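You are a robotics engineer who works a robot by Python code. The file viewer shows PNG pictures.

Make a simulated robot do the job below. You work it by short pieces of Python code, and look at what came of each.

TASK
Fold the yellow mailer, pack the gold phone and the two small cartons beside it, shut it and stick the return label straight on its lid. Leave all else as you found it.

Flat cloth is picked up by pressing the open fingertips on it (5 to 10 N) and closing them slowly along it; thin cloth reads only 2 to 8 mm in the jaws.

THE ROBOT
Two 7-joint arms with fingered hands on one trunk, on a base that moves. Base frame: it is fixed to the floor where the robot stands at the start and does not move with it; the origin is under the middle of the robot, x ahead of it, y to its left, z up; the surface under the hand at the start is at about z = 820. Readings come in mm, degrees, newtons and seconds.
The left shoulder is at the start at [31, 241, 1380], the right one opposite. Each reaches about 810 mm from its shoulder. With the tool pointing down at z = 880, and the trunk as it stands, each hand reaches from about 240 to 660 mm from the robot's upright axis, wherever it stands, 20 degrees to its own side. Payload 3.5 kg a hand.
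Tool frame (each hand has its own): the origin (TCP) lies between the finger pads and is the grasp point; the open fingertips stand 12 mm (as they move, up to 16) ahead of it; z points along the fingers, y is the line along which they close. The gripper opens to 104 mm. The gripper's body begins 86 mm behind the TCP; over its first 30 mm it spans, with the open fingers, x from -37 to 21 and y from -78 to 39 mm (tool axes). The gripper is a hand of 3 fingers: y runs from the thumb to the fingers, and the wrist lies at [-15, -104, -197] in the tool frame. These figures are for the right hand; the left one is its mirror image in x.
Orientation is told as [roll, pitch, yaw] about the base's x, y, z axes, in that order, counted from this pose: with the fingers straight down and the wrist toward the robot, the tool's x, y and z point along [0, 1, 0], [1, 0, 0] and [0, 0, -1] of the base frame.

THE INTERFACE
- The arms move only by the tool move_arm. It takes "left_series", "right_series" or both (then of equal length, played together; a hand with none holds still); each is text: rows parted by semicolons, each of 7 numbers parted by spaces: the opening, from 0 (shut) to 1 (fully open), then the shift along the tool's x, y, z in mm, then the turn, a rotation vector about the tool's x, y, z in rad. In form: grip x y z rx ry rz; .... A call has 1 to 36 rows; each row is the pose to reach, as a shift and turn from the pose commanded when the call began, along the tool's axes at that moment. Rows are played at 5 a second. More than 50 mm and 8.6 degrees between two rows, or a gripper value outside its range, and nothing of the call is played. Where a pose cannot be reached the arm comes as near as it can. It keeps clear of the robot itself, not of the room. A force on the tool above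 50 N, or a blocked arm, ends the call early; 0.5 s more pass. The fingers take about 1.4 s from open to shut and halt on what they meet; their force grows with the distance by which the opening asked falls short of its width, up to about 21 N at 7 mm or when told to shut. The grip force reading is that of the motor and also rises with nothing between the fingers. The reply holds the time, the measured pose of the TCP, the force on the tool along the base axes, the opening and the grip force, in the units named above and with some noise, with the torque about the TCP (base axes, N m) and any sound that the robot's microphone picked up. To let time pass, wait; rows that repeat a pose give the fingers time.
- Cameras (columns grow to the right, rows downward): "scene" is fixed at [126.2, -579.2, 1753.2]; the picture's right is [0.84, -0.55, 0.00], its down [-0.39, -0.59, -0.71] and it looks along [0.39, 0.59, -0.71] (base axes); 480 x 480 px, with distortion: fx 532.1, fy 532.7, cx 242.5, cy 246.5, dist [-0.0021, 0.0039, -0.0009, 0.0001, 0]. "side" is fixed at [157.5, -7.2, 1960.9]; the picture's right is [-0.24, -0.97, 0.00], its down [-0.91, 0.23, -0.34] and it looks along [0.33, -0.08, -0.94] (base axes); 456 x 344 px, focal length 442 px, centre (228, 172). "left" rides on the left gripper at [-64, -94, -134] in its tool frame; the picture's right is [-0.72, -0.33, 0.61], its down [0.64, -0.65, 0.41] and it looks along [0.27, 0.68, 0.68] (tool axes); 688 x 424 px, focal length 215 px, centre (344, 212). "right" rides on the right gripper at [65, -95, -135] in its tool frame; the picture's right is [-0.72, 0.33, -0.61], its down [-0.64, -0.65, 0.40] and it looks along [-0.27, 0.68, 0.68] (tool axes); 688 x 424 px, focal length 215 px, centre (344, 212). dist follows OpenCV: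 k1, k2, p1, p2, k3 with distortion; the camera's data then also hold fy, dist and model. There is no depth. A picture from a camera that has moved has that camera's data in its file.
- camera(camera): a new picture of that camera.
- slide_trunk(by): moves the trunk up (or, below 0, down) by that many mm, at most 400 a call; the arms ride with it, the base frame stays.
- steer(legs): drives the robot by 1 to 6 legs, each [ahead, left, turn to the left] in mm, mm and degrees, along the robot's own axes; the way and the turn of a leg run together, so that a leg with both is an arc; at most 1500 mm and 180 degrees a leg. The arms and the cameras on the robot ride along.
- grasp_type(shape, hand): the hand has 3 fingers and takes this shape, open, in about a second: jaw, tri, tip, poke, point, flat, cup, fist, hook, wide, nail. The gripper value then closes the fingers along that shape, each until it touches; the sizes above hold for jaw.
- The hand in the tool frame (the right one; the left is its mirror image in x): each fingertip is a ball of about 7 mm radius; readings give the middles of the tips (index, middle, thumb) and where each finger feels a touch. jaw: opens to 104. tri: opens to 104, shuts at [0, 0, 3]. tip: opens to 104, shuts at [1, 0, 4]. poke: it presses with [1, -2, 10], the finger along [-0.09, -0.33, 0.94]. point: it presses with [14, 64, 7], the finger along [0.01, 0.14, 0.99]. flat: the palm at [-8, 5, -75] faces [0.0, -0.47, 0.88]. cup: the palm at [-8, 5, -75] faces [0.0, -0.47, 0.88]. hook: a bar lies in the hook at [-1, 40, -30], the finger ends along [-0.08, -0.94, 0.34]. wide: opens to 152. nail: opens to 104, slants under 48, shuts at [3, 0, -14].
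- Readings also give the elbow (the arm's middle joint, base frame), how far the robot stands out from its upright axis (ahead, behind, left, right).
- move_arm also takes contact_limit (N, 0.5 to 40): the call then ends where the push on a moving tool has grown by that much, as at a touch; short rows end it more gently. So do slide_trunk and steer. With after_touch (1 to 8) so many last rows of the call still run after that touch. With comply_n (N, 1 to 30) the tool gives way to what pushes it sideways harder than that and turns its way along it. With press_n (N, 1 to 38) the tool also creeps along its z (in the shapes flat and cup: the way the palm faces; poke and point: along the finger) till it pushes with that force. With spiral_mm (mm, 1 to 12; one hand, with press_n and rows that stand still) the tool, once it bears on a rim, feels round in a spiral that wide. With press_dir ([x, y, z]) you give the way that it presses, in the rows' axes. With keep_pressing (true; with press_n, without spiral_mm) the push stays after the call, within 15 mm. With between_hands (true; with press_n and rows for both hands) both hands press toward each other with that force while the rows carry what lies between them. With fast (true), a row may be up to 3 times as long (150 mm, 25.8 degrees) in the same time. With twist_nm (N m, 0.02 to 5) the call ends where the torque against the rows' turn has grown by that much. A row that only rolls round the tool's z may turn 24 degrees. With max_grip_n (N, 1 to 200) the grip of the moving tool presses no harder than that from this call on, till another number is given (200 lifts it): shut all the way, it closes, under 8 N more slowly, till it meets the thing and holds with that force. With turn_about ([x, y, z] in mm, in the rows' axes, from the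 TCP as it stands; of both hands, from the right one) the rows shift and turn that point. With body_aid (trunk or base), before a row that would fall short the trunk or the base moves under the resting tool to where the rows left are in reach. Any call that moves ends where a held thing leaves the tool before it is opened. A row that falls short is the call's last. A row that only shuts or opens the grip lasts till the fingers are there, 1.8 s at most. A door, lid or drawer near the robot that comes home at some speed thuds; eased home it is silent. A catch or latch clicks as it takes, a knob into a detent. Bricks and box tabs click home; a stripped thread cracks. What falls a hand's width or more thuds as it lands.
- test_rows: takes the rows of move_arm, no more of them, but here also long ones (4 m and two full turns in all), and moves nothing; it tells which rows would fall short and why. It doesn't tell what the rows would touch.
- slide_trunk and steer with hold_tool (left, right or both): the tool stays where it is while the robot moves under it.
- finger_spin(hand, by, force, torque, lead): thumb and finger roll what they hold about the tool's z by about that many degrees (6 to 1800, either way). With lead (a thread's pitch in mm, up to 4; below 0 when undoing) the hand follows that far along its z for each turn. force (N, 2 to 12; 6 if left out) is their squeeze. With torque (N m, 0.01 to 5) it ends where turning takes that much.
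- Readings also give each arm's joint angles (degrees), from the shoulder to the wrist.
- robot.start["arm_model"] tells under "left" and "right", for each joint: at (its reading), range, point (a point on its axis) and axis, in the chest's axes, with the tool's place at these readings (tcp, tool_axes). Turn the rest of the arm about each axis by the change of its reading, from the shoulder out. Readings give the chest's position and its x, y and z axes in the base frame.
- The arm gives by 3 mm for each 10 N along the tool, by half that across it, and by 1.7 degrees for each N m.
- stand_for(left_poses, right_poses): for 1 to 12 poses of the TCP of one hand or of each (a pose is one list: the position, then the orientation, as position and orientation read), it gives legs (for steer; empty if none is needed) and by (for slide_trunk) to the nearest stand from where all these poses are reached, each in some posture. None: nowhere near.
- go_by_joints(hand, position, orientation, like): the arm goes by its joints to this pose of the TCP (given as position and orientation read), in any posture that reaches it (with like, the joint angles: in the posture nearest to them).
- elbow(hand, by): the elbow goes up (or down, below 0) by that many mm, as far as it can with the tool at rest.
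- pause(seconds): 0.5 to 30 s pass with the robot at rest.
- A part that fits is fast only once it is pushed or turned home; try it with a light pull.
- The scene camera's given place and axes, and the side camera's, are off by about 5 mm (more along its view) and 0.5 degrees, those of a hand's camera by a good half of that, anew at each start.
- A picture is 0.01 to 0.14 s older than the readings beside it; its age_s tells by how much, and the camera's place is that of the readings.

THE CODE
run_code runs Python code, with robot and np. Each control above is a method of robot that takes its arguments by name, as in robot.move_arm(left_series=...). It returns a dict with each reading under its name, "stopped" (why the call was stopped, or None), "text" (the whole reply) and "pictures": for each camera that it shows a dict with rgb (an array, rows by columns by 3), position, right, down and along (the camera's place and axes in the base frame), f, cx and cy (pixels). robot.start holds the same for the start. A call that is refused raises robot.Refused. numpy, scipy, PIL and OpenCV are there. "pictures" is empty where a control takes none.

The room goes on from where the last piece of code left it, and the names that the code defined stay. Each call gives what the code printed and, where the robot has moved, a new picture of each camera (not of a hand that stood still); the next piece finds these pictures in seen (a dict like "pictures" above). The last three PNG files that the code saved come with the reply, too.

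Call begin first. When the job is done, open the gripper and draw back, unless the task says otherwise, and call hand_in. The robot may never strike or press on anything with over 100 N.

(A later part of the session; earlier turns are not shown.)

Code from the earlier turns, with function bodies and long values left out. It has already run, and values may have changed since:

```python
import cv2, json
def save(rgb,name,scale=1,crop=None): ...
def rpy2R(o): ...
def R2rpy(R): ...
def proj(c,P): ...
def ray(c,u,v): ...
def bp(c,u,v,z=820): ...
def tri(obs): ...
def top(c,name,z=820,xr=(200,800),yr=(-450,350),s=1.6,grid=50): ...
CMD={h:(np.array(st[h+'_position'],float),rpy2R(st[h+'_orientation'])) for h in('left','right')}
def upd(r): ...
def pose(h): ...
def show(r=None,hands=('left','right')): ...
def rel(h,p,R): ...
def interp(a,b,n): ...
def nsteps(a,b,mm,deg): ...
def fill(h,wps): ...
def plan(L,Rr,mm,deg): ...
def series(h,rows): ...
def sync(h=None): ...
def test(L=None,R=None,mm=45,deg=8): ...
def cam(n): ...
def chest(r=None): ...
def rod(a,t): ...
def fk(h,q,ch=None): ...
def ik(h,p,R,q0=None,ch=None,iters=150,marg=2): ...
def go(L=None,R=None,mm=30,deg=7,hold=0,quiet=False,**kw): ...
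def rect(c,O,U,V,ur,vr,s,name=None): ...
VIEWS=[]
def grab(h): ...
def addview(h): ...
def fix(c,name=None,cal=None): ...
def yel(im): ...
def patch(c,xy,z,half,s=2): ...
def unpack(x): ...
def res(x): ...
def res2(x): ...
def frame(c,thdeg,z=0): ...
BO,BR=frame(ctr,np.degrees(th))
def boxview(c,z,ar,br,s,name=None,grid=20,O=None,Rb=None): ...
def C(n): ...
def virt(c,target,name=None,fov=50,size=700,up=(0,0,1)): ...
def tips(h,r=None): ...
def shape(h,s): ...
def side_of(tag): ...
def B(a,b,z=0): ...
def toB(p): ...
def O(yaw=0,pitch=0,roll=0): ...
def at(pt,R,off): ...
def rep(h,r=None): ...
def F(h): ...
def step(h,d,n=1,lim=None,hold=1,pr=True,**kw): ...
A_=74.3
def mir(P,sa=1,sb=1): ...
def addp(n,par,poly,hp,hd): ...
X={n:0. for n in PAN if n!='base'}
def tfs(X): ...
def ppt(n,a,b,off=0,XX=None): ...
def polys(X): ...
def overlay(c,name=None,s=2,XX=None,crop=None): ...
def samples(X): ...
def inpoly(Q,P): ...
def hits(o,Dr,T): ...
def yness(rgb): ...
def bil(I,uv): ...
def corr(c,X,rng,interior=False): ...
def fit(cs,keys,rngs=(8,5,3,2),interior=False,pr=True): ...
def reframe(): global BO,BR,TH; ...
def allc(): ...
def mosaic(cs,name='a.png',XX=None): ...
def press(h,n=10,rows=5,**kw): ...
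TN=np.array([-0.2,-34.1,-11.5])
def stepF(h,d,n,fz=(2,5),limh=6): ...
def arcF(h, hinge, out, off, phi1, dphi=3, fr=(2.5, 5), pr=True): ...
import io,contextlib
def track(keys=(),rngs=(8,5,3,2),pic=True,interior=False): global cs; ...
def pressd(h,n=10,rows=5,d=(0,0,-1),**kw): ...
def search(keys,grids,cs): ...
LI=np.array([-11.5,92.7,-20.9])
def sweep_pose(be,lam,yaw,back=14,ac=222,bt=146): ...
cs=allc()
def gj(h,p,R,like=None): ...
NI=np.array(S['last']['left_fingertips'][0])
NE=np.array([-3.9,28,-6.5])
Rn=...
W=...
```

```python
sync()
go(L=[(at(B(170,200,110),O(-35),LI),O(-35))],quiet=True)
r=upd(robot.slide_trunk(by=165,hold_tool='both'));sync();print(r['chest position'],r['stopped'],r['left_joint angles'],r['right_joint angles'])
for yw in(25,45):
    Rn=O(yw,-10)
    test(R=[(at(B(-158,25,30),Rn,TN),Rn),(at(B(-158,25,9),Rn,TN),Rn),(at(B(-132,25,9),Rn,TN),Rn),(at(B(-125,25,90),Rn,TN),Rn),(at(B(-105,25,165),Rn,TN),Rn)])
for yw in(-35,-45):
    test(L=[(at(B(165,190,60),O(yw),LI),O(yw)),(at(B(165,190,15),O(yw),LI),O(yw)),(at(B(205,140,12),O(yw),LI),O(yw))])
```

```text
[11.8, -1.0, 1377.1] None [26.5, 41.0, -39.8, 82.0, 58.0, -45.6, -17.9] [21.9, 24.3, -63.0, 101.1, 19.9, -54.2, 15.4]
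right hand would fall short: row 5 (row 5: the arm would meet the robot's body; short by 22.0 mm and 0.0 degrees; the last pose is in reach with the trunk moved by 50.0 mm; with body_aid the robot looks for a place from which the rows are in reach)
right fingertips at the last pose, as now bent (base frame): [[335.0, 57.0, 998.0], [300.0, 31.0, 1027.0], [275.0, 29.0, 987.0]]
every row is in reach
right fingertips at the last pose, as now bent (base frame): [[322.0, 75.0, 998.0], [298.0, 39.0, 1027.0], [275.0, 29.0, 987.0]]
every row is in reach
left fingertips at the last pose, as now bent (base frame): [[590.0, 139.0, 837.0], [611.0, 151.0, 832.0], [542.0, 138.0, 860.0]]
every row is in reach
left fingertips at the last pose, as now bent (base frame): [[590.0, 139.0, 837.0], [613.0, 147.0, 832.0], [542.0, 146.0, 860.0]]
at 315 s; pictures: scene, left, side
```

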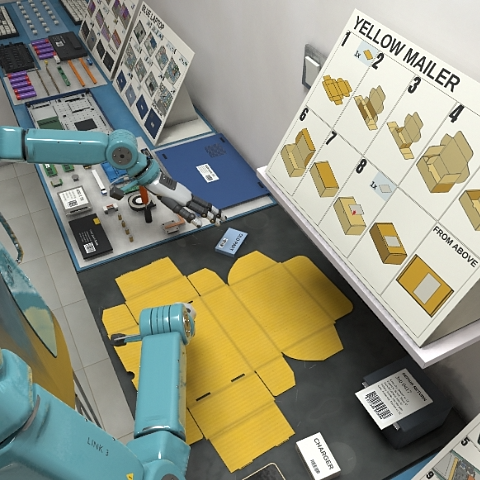

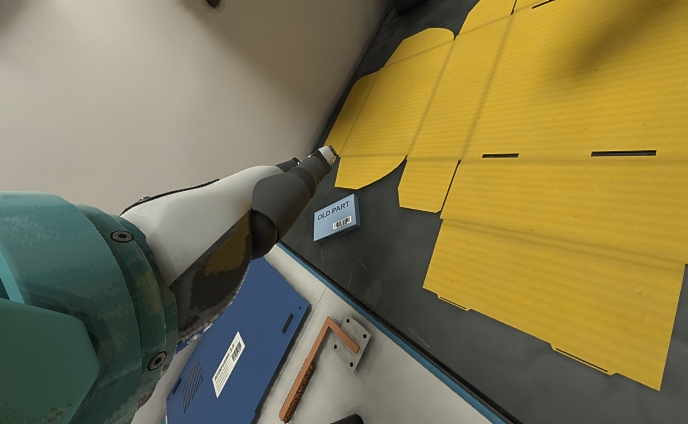

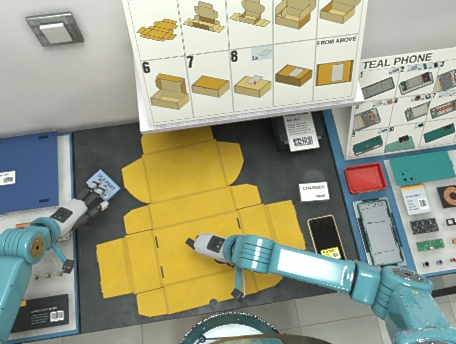

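```python
def PL(w): return [[float(x) for x in np.r_[p,R2rpy(R)]] for p,R in w]
for yl,yr in((-75,50),(-65,50),(-65,65),(-60,45)):
    Rn=O(yr,-6)
    wr=[(at(B(-158,25,9),Rn,TN),Rn),(at(B(-125,25,90),Rn,TN),Rn),(at(B(-105,25,160),Rn,TN),Rn)]
    wl=[(at(B(195,190,40),O(yl),LI),O(yl)),(at(B(205,135,12),O(yl),LI),O(yl))]
    r=robot.stand_for(left_poses=PL(wl),right_poses=PL(wr));print(yl,yr,r['text'])
test(L=[(at(B(195,190,40),O(-65),LI),O(-65)),(at(B(205,135,12),O(-65),LI),O(-65))])
test(L=[(at(B(195,190,40),O(-55),LI),O(-55)),(at(B(205,135,12),O(-55),LI),O(-55))])
```

```text
-75 50 legs: [[0.0, 150.0, 0.0], [0.0, 0.0, -30.0]]
by: -100.0
-65 50 legs: [[0.0, 150.0, 0.0], [0.0, 0.0, -30.0]]
by: -100.0
-65 65 legs: [[0.0, 75.0, 0.0], [0.0, 0.0, -30.0]]
by: -100.0
-60 45 legs: [[75.0, 150.0, 0.0], [0.0, 0.0, -30.0]]
by: 0.0
left hand would fall short: row 1, 2 (row 1: the arm is stretched; short by 21.0 mm and 7.0 degrees; the last pose is in reach with the trunk moved by -150.0 mm; with body_aid the robot looks for a place from which the rows are in reach)
left fingertips at the last pose, as now bent (base frame): [[589.0, 133.0, 837.0], [613.0, 133.0, 833.0], [546.0, 157.0, 860.0]]
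left hand would fall short: row 2 (row 2: the arm is stretched; short by 63.0 mm and 0.0 degrees; the last pose is in reach with the trunk moved by -100.0 mm; with body_aid the robot looks for a place from which the rows are in reach)
left fingertips at the last pose, as now bent (base frame): [[589.0, 133.0, 837.0], [613.0, 137.0, 833.0], [543.0, 149.0, 860.0]]
at 315 s; pictures: scene, side
```

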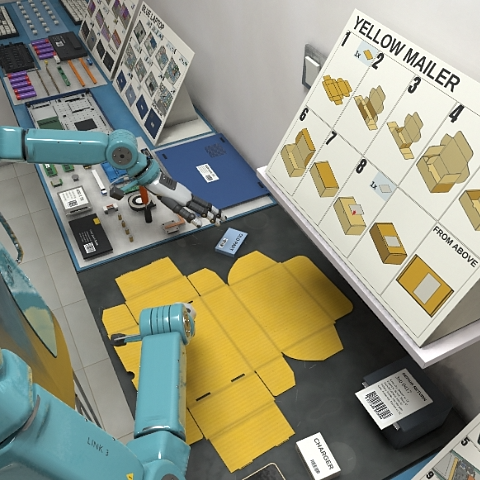

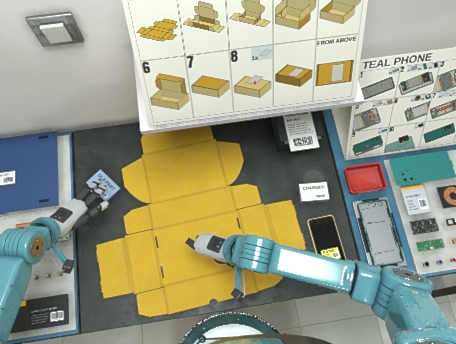

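```python
r=upd(robot.steer(legs=[[0,150,0],[0,0,-30]],hold_tool='both'));sync();print(r['stopped'],r['robot x, y, heading'],r['left_position'],r['right_position'])
r=upd(robot.slide_trunk(by=-60,hold_tool='both'));sync();print(r['chest position'],r['stopped'],r['left_joint angles'],r['right_joint angles'])
track(['front'],pic=False);reframe()
for yw in(25,45):
    Rn=O(yw,-8)
    test(R=[(at(B(-158,25,30),Rn,TN),Rn),(at(B(-158,25,9),Rn,TN),Rn),(at(B(-132,25,9),Rn,TN),Rn),(at(B(-125,25,90),Rn,TN),Rn),(at(B(-105,25,165),Rn,TN),Rn)])
test(L=[(at(B(195,200,70),O(-75),LI),O(-75)),(at(B(195,190,40),O(-75),LI),O(-75)),(at(B(205,135,12),O(-75),LI),O(-75))]+[sweep_pose(be,14,yw,-5) for be,yw in((20,-78),(40,-82),(60,-85),(80,-90),(100,-90),(120,-90))])
```

```text
None [0.5, 150.6, -29.8] [484.3, 266.3, 909.3] [341.6, -18.3, 882.0]
[17.9, 140.0, 1319.3] None [-14.6, 59.5, -10.4, 122.1, 29.3, -50.7, 35.0] [44.3, 20.3, -71.5, 92.8, 54.9, -55.6, -16.8]
fit {'x': 380.5, 'y': 1.9, 'th': -0.8, 'front': 10.8} [220, 281, 171, 205] med 0.36
every row is in reach
right fingertips at the last pose, as now bent (base frame): [[337.0, 55.0, 996.0], [302.0, 30.0, 1026.0], [276.0, 28.0, 987.0]]
every row is in reach
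right fingertips at the last pose, as now bent (base frame): [[323.0, 74.0, 996.0], [300.0, 39.0, 1026.0], [276.0, 28.0, 987.0]]
every row is in reach
left fingertips at the last pose, as now bent (base frame): [[365.0, 144.0, 937.0], [387.0, 134.0, 932.0], [336.0, 183.0, 960.0]]
at 324 s; pictures: scene, side
```

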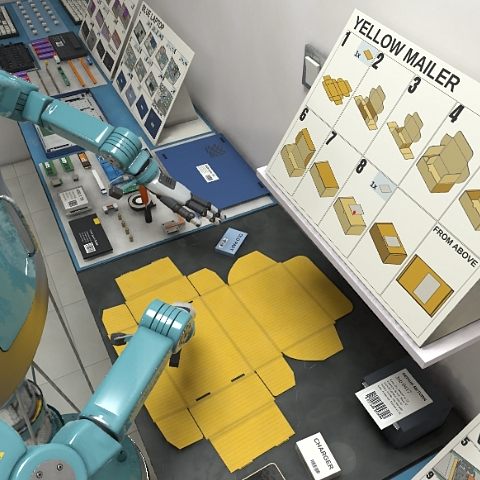

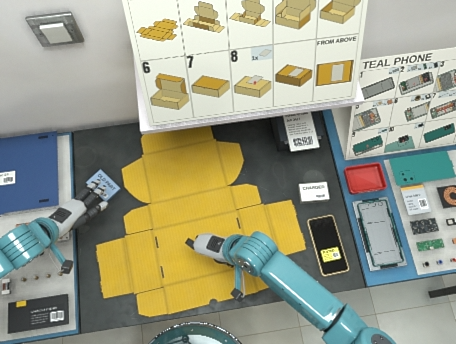

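```python
LM=np.array([10.9,106.5,-19.0])
def release(h,up=18):
    sync(h)
    with contextlib.redirect_stdout(io.StringIO()):
        go(**{('L' if h=='left' else 'R'):[(CMD[h][0]+[0,0,up],)]},mm=10,hold=1,quiet=True)
    sync(h)
Rn=O(25,-8);Rl=O(-70)
go(L=[(at(B(40,90,80),Rl,LM),Rl),(at(B(40,70,12),Rl,LM),Rl)],R=[(at(B(-140,25,60),Rn,TN),Rn),(at(B(-160,25,30),Rn,TN),Rn)],quiet=True,hold=1)
pressd('left',7,8)
go(R=[(at(B(-159,25,9),Rn,TN),Rn)],mm=8,quiet=True,hold=2);rep('right')
go(R=[(at(B(-130,25,9.5),Rn,TN),Rn)],mm=3,quiet=True,hold=2,contact_limit=6);rep('right')
track(['front'])
```

```text
left tcp [ -7.6 162.9 -16.4] tips [[14.8, 69.4, 10.6], [39.8, 65.4, 7.2], [-25.8, 96.7, 31.2]] F [ 0.7 -0.6  6. ] op 96.3 {'left_mean force': [-0.06, 0.83, 3.1], 'left_touch': [None, [10.8, 108.5, -16.0], None]}
right tcp [-127.4   39.7    2.7] tips [[-99.3, 52.9, 18.0], [-133.1, 27.0, 49.0], [-159.6, 25.3, 9.8]] F [-0.7 -0.2  0.7] op 51.7 {'right_mean force': [-0.17, -0.21, -0.02]}
right tcp [-97.2  39.5   3.7] tips [[-69.1, 52.7, 19.0], [-102.9, 26.9, 50.0], [-130.0, 25.2, 11.0]] F [-4.8 -1.5  0. ] op 52.3 {'right_mean force': [-3.91, -0.67, 0.72], 'right_touch': [None, None, [-5.9, -46.8, -25.0]]}
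fit {'x': 383.6, 'y': 2.2, 'th': -0.2, 'front': 18.7} [210, 283, 151, 139] med 0.35
at 333 s; pictures: scene, right, left, side, a.png
```

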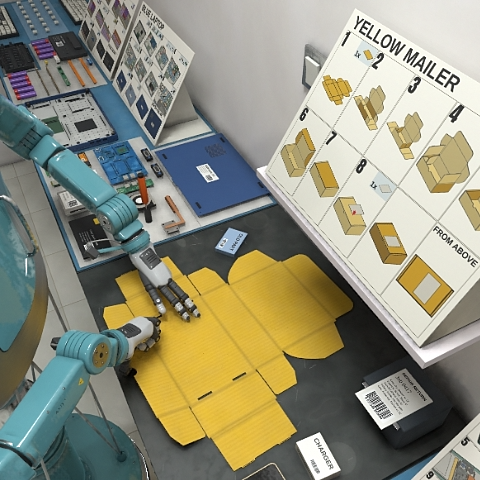

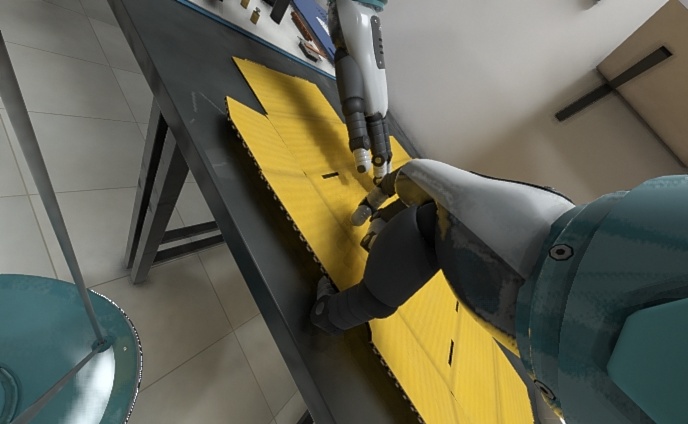

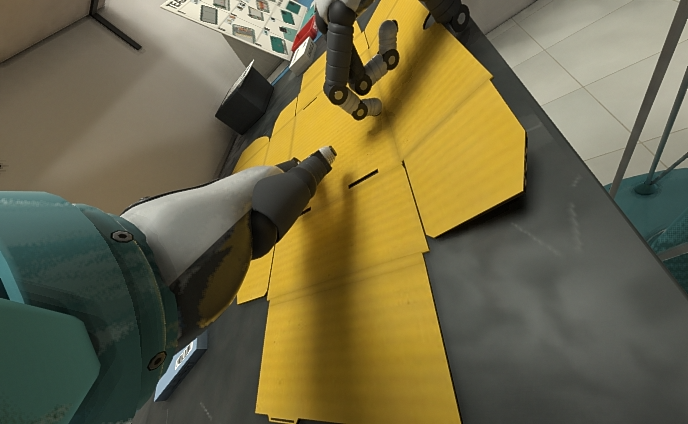

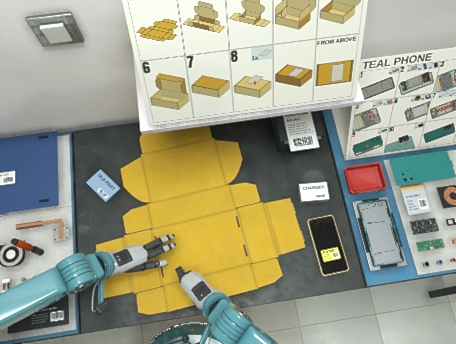

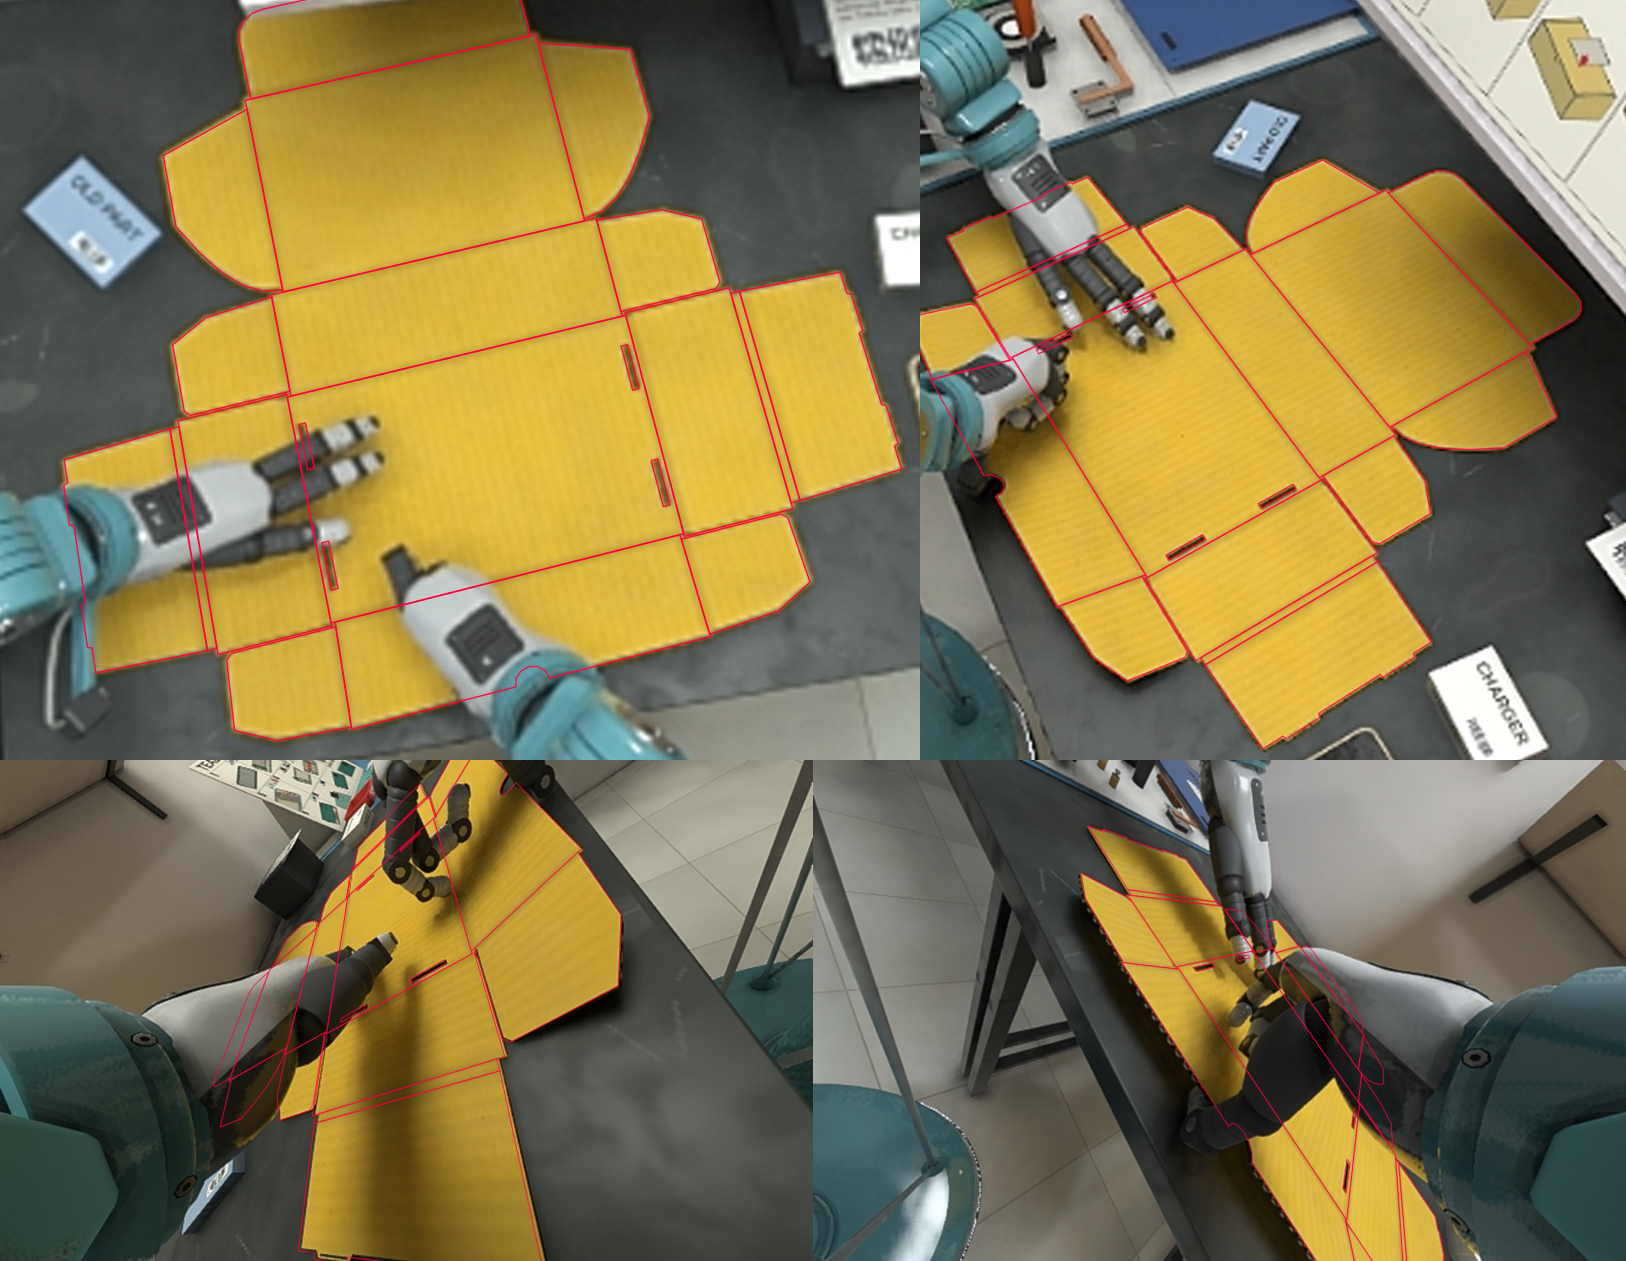

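```python
step('right',[-2.5,0,0],pr=False);reframe()
release('left')
go(L=[(at(B(70,130,70),Rl,LM),Rl),(at(B(200,215,70),O(-78),LI),O(-78))],quiet=True)
p0=CMD['right'][0]
go(R=[(p0+BR@[h*h/1000.,0,h],) for h in(20,50,80,110,140,160)],mm=8,quiet=True,hold=2);rep('right')
X.update(x=X['x']+12,z=115,ry=22,front=5,back=6,lid=6,tuck=3)
cs=allc();fit(cs,['x','y','th','z','rx','ry','front','back','lid','tuck','sideL','sideR'],(20,15,12,8,5,3,2));mosaic(cs)
print(toB(ppt('dustL',185,153)),toB(ppt('dustL',208,166)),toB(ppt('dustL',261,166)),toB(ppt('eBL',127,181)))
```

```text
right tcp [-78.2  40.6 162. ] tips [[-49.9, 53.6, 177.3], [-83.9, 27.9, 208.3], [-110.6, 27.8, 169.1]] F [-1.3  0.7 -0.5] op 52.2 {'right_mean force': [-0.06, -0.33, -0.09], 'right_touch': [None, None, [0.0, -29.1, -16.5]]}
fit {'x': 404.4, 'y': 2.1, 'th': -0.3, 'z': 107.1, 'rx': -0.0, 'ry': 20.1, 'front': 18.4, 'back': 1.5, 'lid': 2.4, 'tuck': -0.7, 'sideL': -0.2, 'sideR': -0.2} [219, 288, 110, 173] med 0.26
[196.2 152.8  48.8] [218.3 165.8  42.4] [269.2 165.7  27.7] [140.7 180.8  65.7]
at 343 s; pictures: scene, right, left, side, a.png
```

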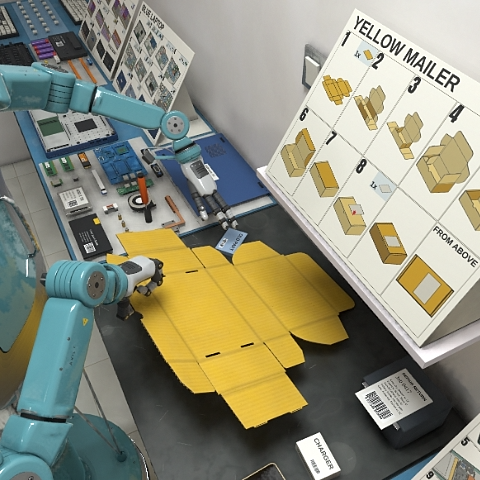

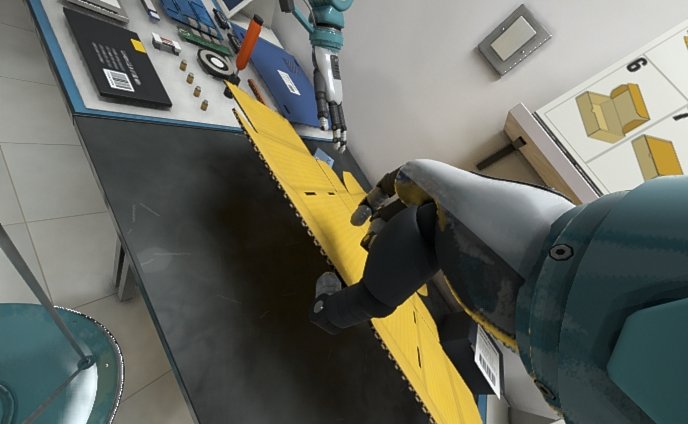

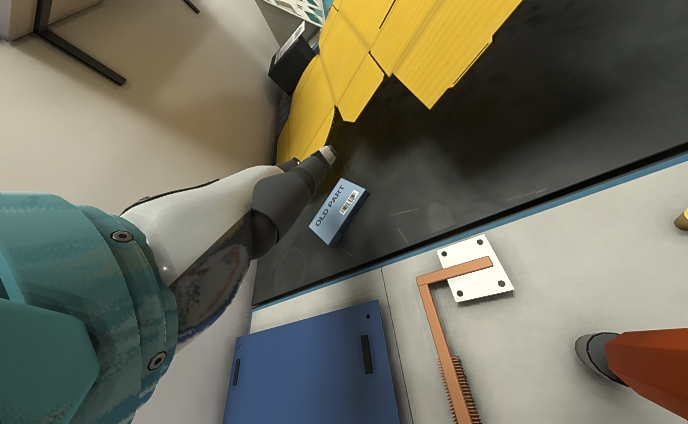

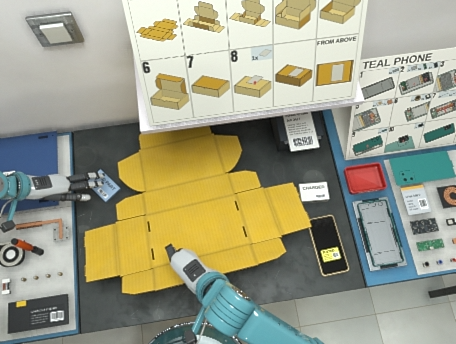

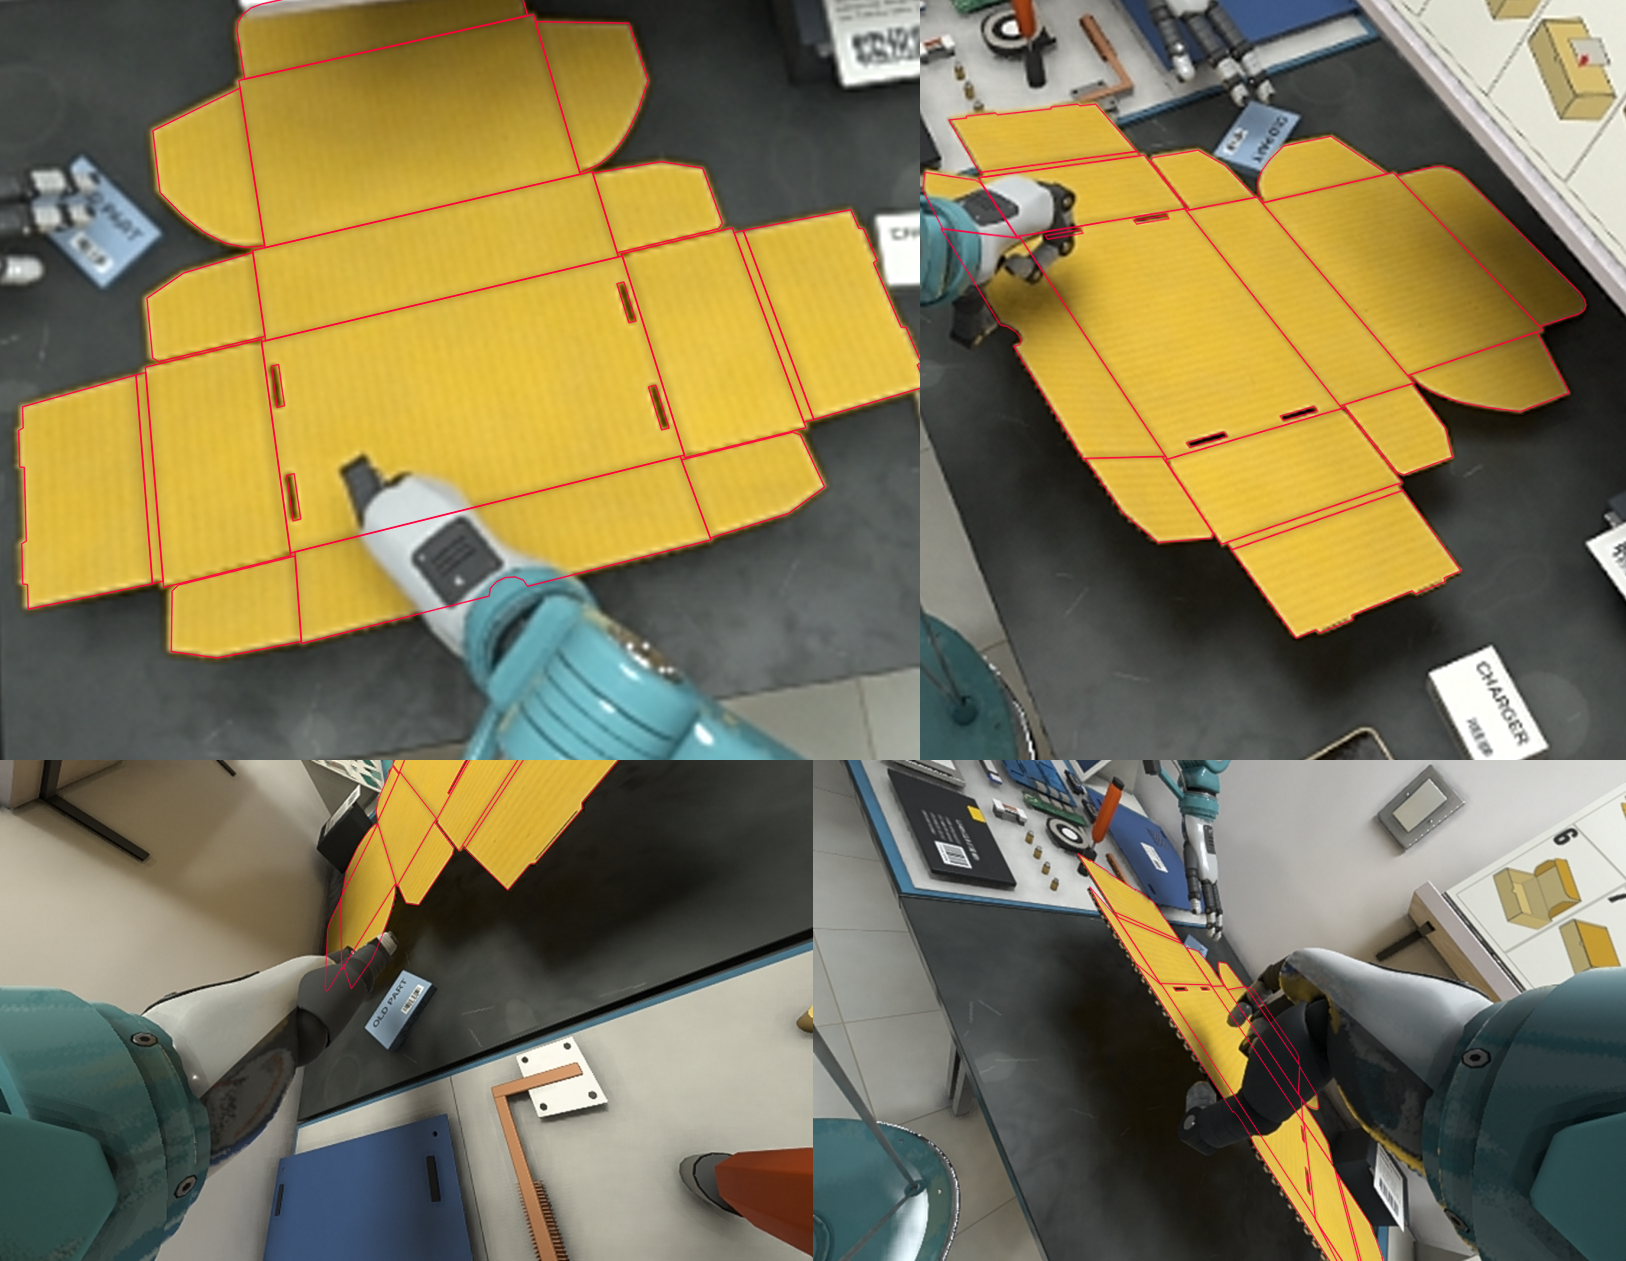

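```python
def ncc_z(cA,cB,xy,half,zs):
    out=[]
    for z in zs:
        ims=[]
        for c in(cA,cB):
            im=rect(c,np.array([xy[0],xy[1],z]),np.array([0,-1.,0]),np.array([1.,0,0]),(-half,half),(-half,half),1.5).astype(np.float32).mean(2);im=cv2.GaussianBlur(im,(0,0),1.5);ims.append((im-im.mean())/im.std())
        out.append(float((ims[0]*ims[1]).mean()))
    return zs[int(np.argmax(out))],max(out)
V=[fix(v) for v in VIEWS]
for i,j in((16,17),(16,1),(17,1),(0,17),(10,16),(5,13)):
    print(i,j,ncc_z(V[i],V[j],(603,222),22,np.arange(822,860,1.)),ncc_z(V[i],V[j],(445,-320),28,np.arange(822,860,1.)),ncc_z(V[i],V[j],(285,-312),30,np.arange(822,860,1.)))
```

```text
code51:7: RuntimeWarning: invalid value encountered in divide
  im=rect(c,np.array([xy[0],xy[1],z]),np.array([0,-1.,0]),np.array([1.,0,0]),(-half,half),(-half,half),1.5).astype(np.float32).mean(2);im=cv2.GaussianBlur(im,(0,0),1.5);ims.append((im-im.mean())/im.std())
16 17 (np.float64(829.0), 0.9412863254547119) (np.float64(822.0), 0.756156861782074) (np.float64(822.0), nan)
16 1 (np.float64(825.0), 0.9250633716583252) (np.float64(833.0), 0.6591846942901611) (np.float64(826.0), -0.03886904940009117)
17 1 (np.float64(834.0), 0.815233588218689) (np.float64(836.0), 0.8855848908424377) (np.float64(822.0), nan)
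0 17 (np.float64(859.0), 0.6043176651000977) (np.float64(822.0), 0.28264954686164856) (np.float64(822.0), nan)
10 16 (np.float64(829.0), 0.9788493514060974) (np.float64(840.0), 0.8100696802139282) (np.float64(822.0), nan)
5 13 (np.float64(829.0), 0.9492601156234741) (np.float64(843.0), 0.9613335132598877) (np.float64(822.0), nan)
at 343 s; pictures: none, as the robot has not moved
```

```python
Rl=O(-80,-4)
go(L=[(at(B(216,200,40),Rl,LI),Rl),(at(B(216,178,27),Rl,LI),Rl),(at(B(216,140,16),Rl,LI),Rl)],mm=6,quiet=True,hold=1,contact_limit=5);rep('left')
go(R=[(p0+BR@[h*h/1000.,0,h],) for h in(140,110,80,50,20,2)],mm=8,quiet=True,hold=2);rep('right');rep('left')
X.update(x=383,z=10,ry=0,rx=2,front=15,back=0,lid=0,tuck=0)
cs=allc();fit(cs,['x','y','th','z','rx','ry','front','back','lid','tuck','sideL','sideR','dustL','dustR'],(20,15,12,8,5,3,2));mosaic(cs)
```

```text
left tcp [211.5 231.1 -12.8] tips [[216.9, 136.6, 18.8], [240.6, 130.9, 13.1], [181.6, 171.5, 37.5]] F [ 0.1 -0.1 -0.5] op 96.3 {}
right tcp [-102.4   40.     6.5] tips [[-74.1, 53.0, 21.8], [-108.1, 27.4, 52.8], [-136.5, 27.3, 14.9]] F [ 0.4 -0.5 -0.5] op 50.5 {'right_mean force': [-0.2, 0.04, 0.45]}
left tcp [211.7 231.4 -12.6] tips [[217.2, 136.9, 19.0], [240.9, 131.3, 13.3], [181.8, 171.7, 37.7]] F [-0.5 -0.5 -0.4] op 96.3 {'left_mean force': [0.15, -0.4, -0.22]}
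fit {'x': 412.7, 'y': 2.1, 'th': -3.6, 'z': -0.2, 'rx': 0.1, 'ry': -0.7, 'front': 13.8, 'back': -1.5, 'lid': 0.9, 'tuck': -0.4, 'sideL': -0.1, 'sideR': -0.1, 'dustL': -0.0, 'dustR': 1.2} [212, 293, 124, 156] med 0.34
at 353 s; pictures: scene, right, left, side, a.png
```

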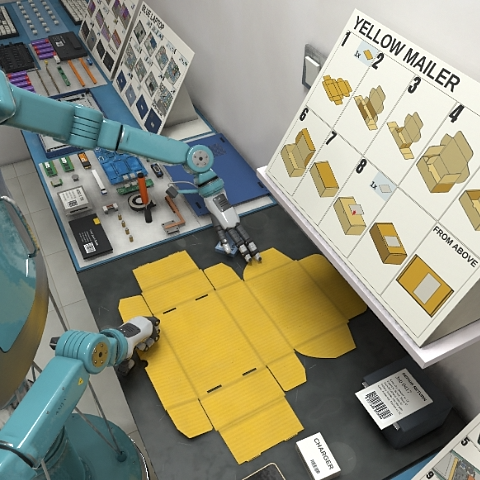

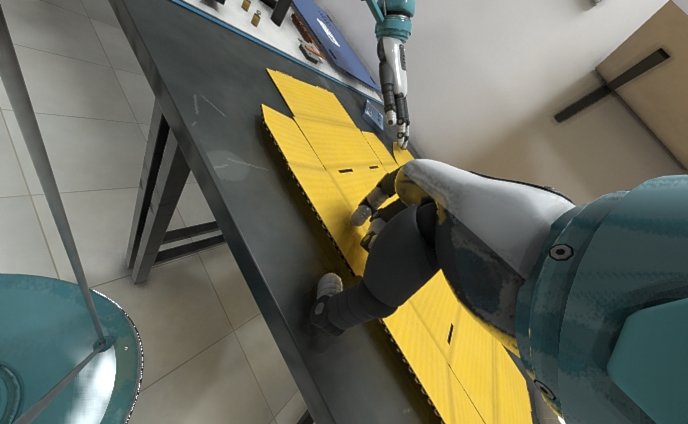

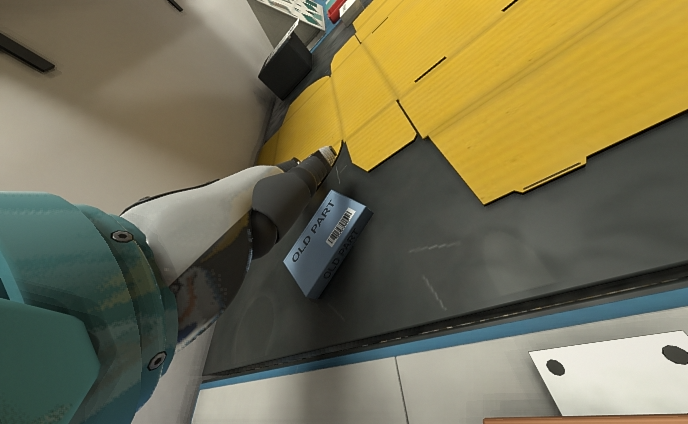

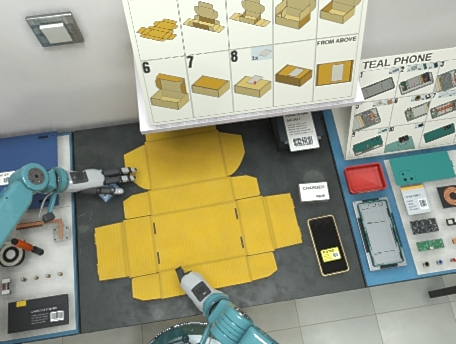

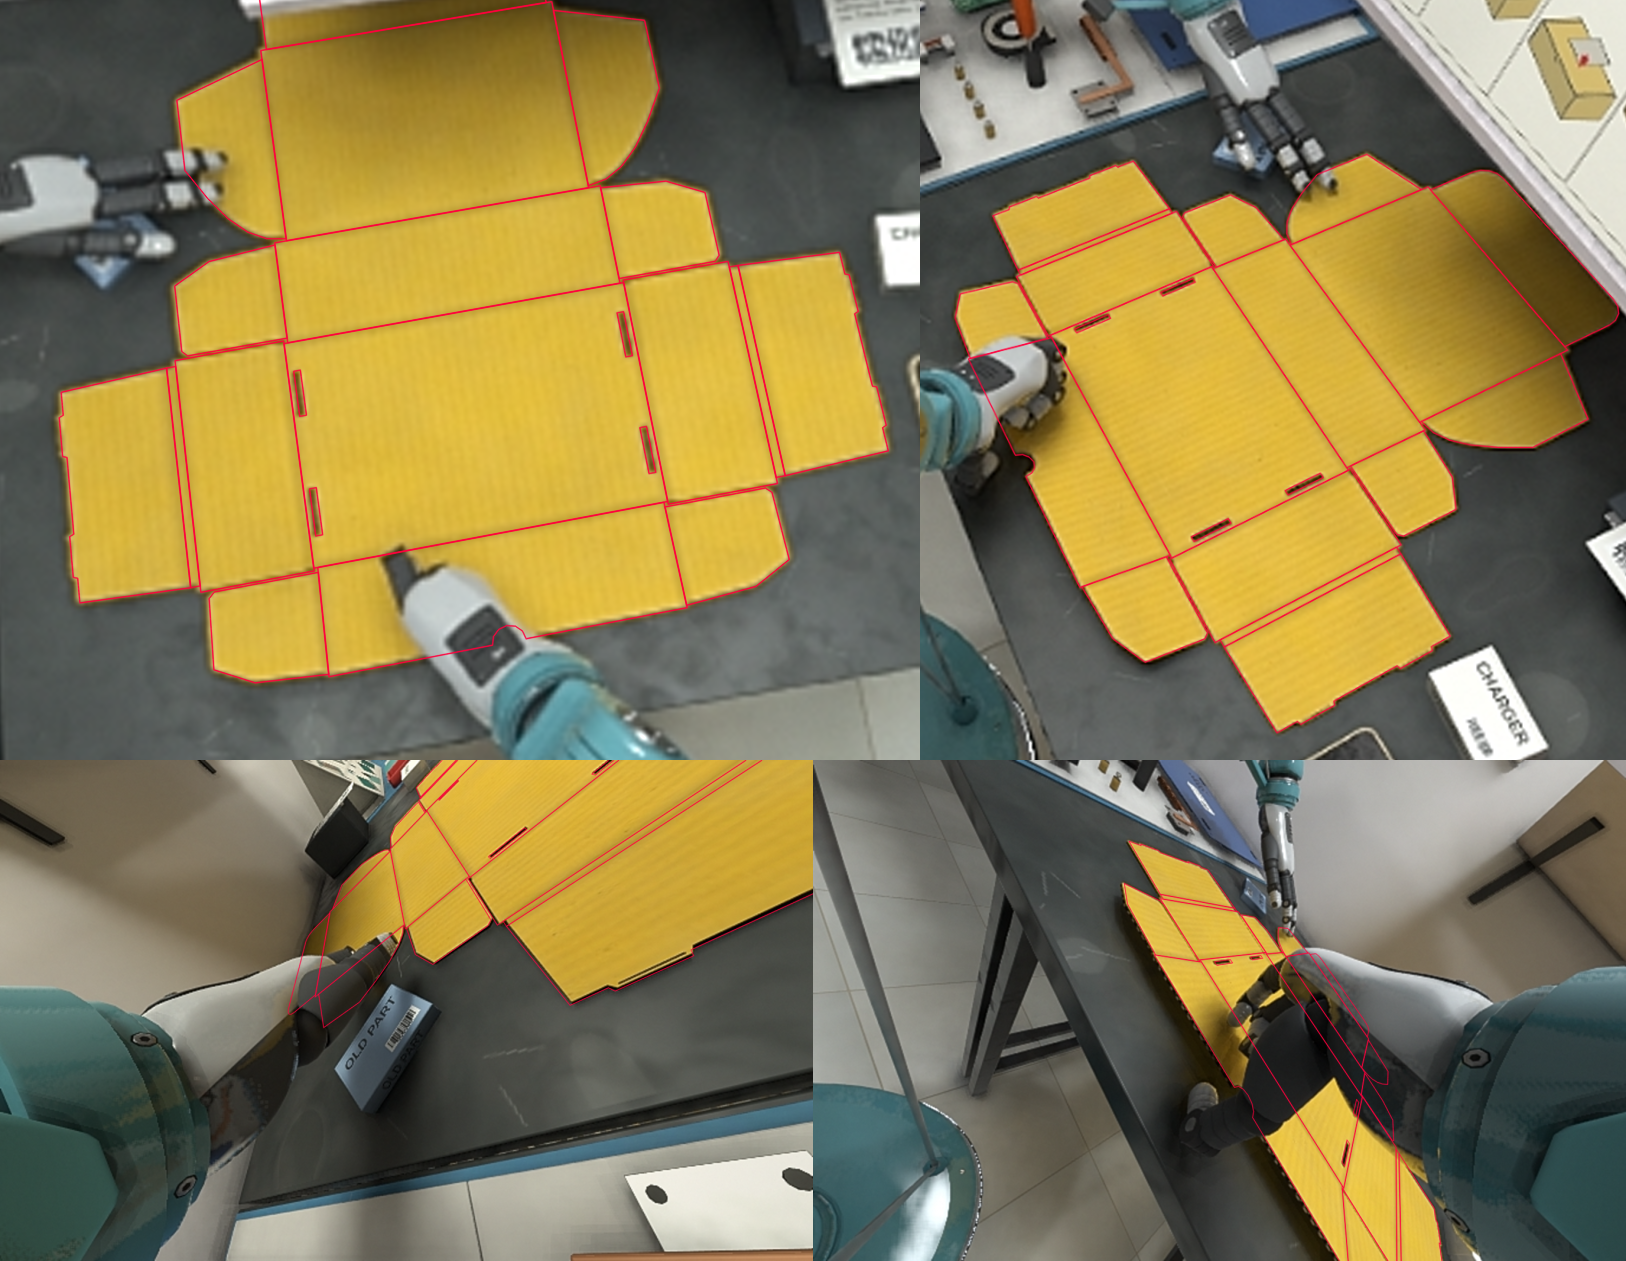

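```python
X.update(z=0,rx=0,ry=0,back=0,lid=0,tuck=0,sideL=0,sideR=0,dustL=0,dustR=0);fit(cs,['x','y','th','front']);reframe()
Rh=O(-70);Rn=O(25,-12)
go(L=[(CMD['left'][0]+[0,0,35],),(at(B(40,70,45),Rh,LM),Rh),(at(B(40,70,12),Rh,LM),Rh)],quiet=True,hold=1)
go(R=[(at(B(-160,25,11),Rn,TN),Rn)],quiet=True,hold=1)
pressd('left',7,8)
go(R=[(at(B(-131,25,11),Rn,TN),Rn)],mm=3,quiet=True,hold=2,contact_limit=4);rep('right')
release('left');rep('right')
go(L=[(at(B(70,130,70),Rh,LM),Rh),(at(B(200,215,70),O(-78),LI),O(-78))],quiet=True)
stepF('right',[1.5,0],6,fz=(-9,9),limh=1.8)
track(['front'])
Rl=O(-80,-4);test(L=[(at(B(216,200,40),Rl,LI),Rl),(at(B(216,140,16),Rl,LI),Rl)]+[sweep_pose(be,10,yw,-5) for be,yw in((20,-80),(40,-82),(60,-85),(80,-90),(100,-90),(120,-90))])
```

```text
fit {'x': 412.8, 'y': 2.0, 'th': -3.7, 'front': 12.3} [209, 292, 114, 155] med 0.34
left tcp [ -6.7 166.4 -17.3] tips [[15.5, 73.0, 10.1], [40.7, 69.0, 7.4], [-25.2, 100.3, 30.4]] F [ 1.  -0.8  4. ] op 96.3 {'left_mean force': [-0.27, 0.89, 3.08], 'left_touch': [None, [11.2, 107.7, -17.1], None]}
right tcp [-99.6  40.1   6. ] tips [[-72.6, 52.8, 23.5], [-108.2, 26.0, 51.4], [-132.1, 24.9, 10.8]] F [-3.1 -0.6  0.3] op 51.4 {'right_mean force': [-3.0, -0.42, -0.22], 'right_touch': [None, None, [-5.8, -45.4, -24.8]]}
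right tcp [-99.6  39.7   7.3] tips [[-72.5, 52.4, 24.8], [-108.2, 25.5, 52.7], [-132.8, 25.4, 12.3]] F [-2.9  0.6  0.2] op 51.4 {'right_touch': [None, None, [-5.8, -44.9, -25.8]]}
  !! left off by 4.2 mm 0.2 deg [ 4.   0.4 -1.4]
 cmd [-97.2  40.3   6.8] meas [-98.1  40.    8. ] F [-4.   0.9  0.8] [[None, None, [-3.6, -45.2, -25.7]]]
fit {'x': 415.4, 'y': 4.4, 'th': -3.8, 'front': 17.7} [210, 284, 168, 153] med 0.43
every row is in reach
left fingertips at the last pose, as now bent (base frame): [[412.0, 147.0, 943.0], [433.0, 136.0, 937.0], [386.0, 188.0, 965.0]]
at 366 s; pictures: scene, right, left, side, a.png
```

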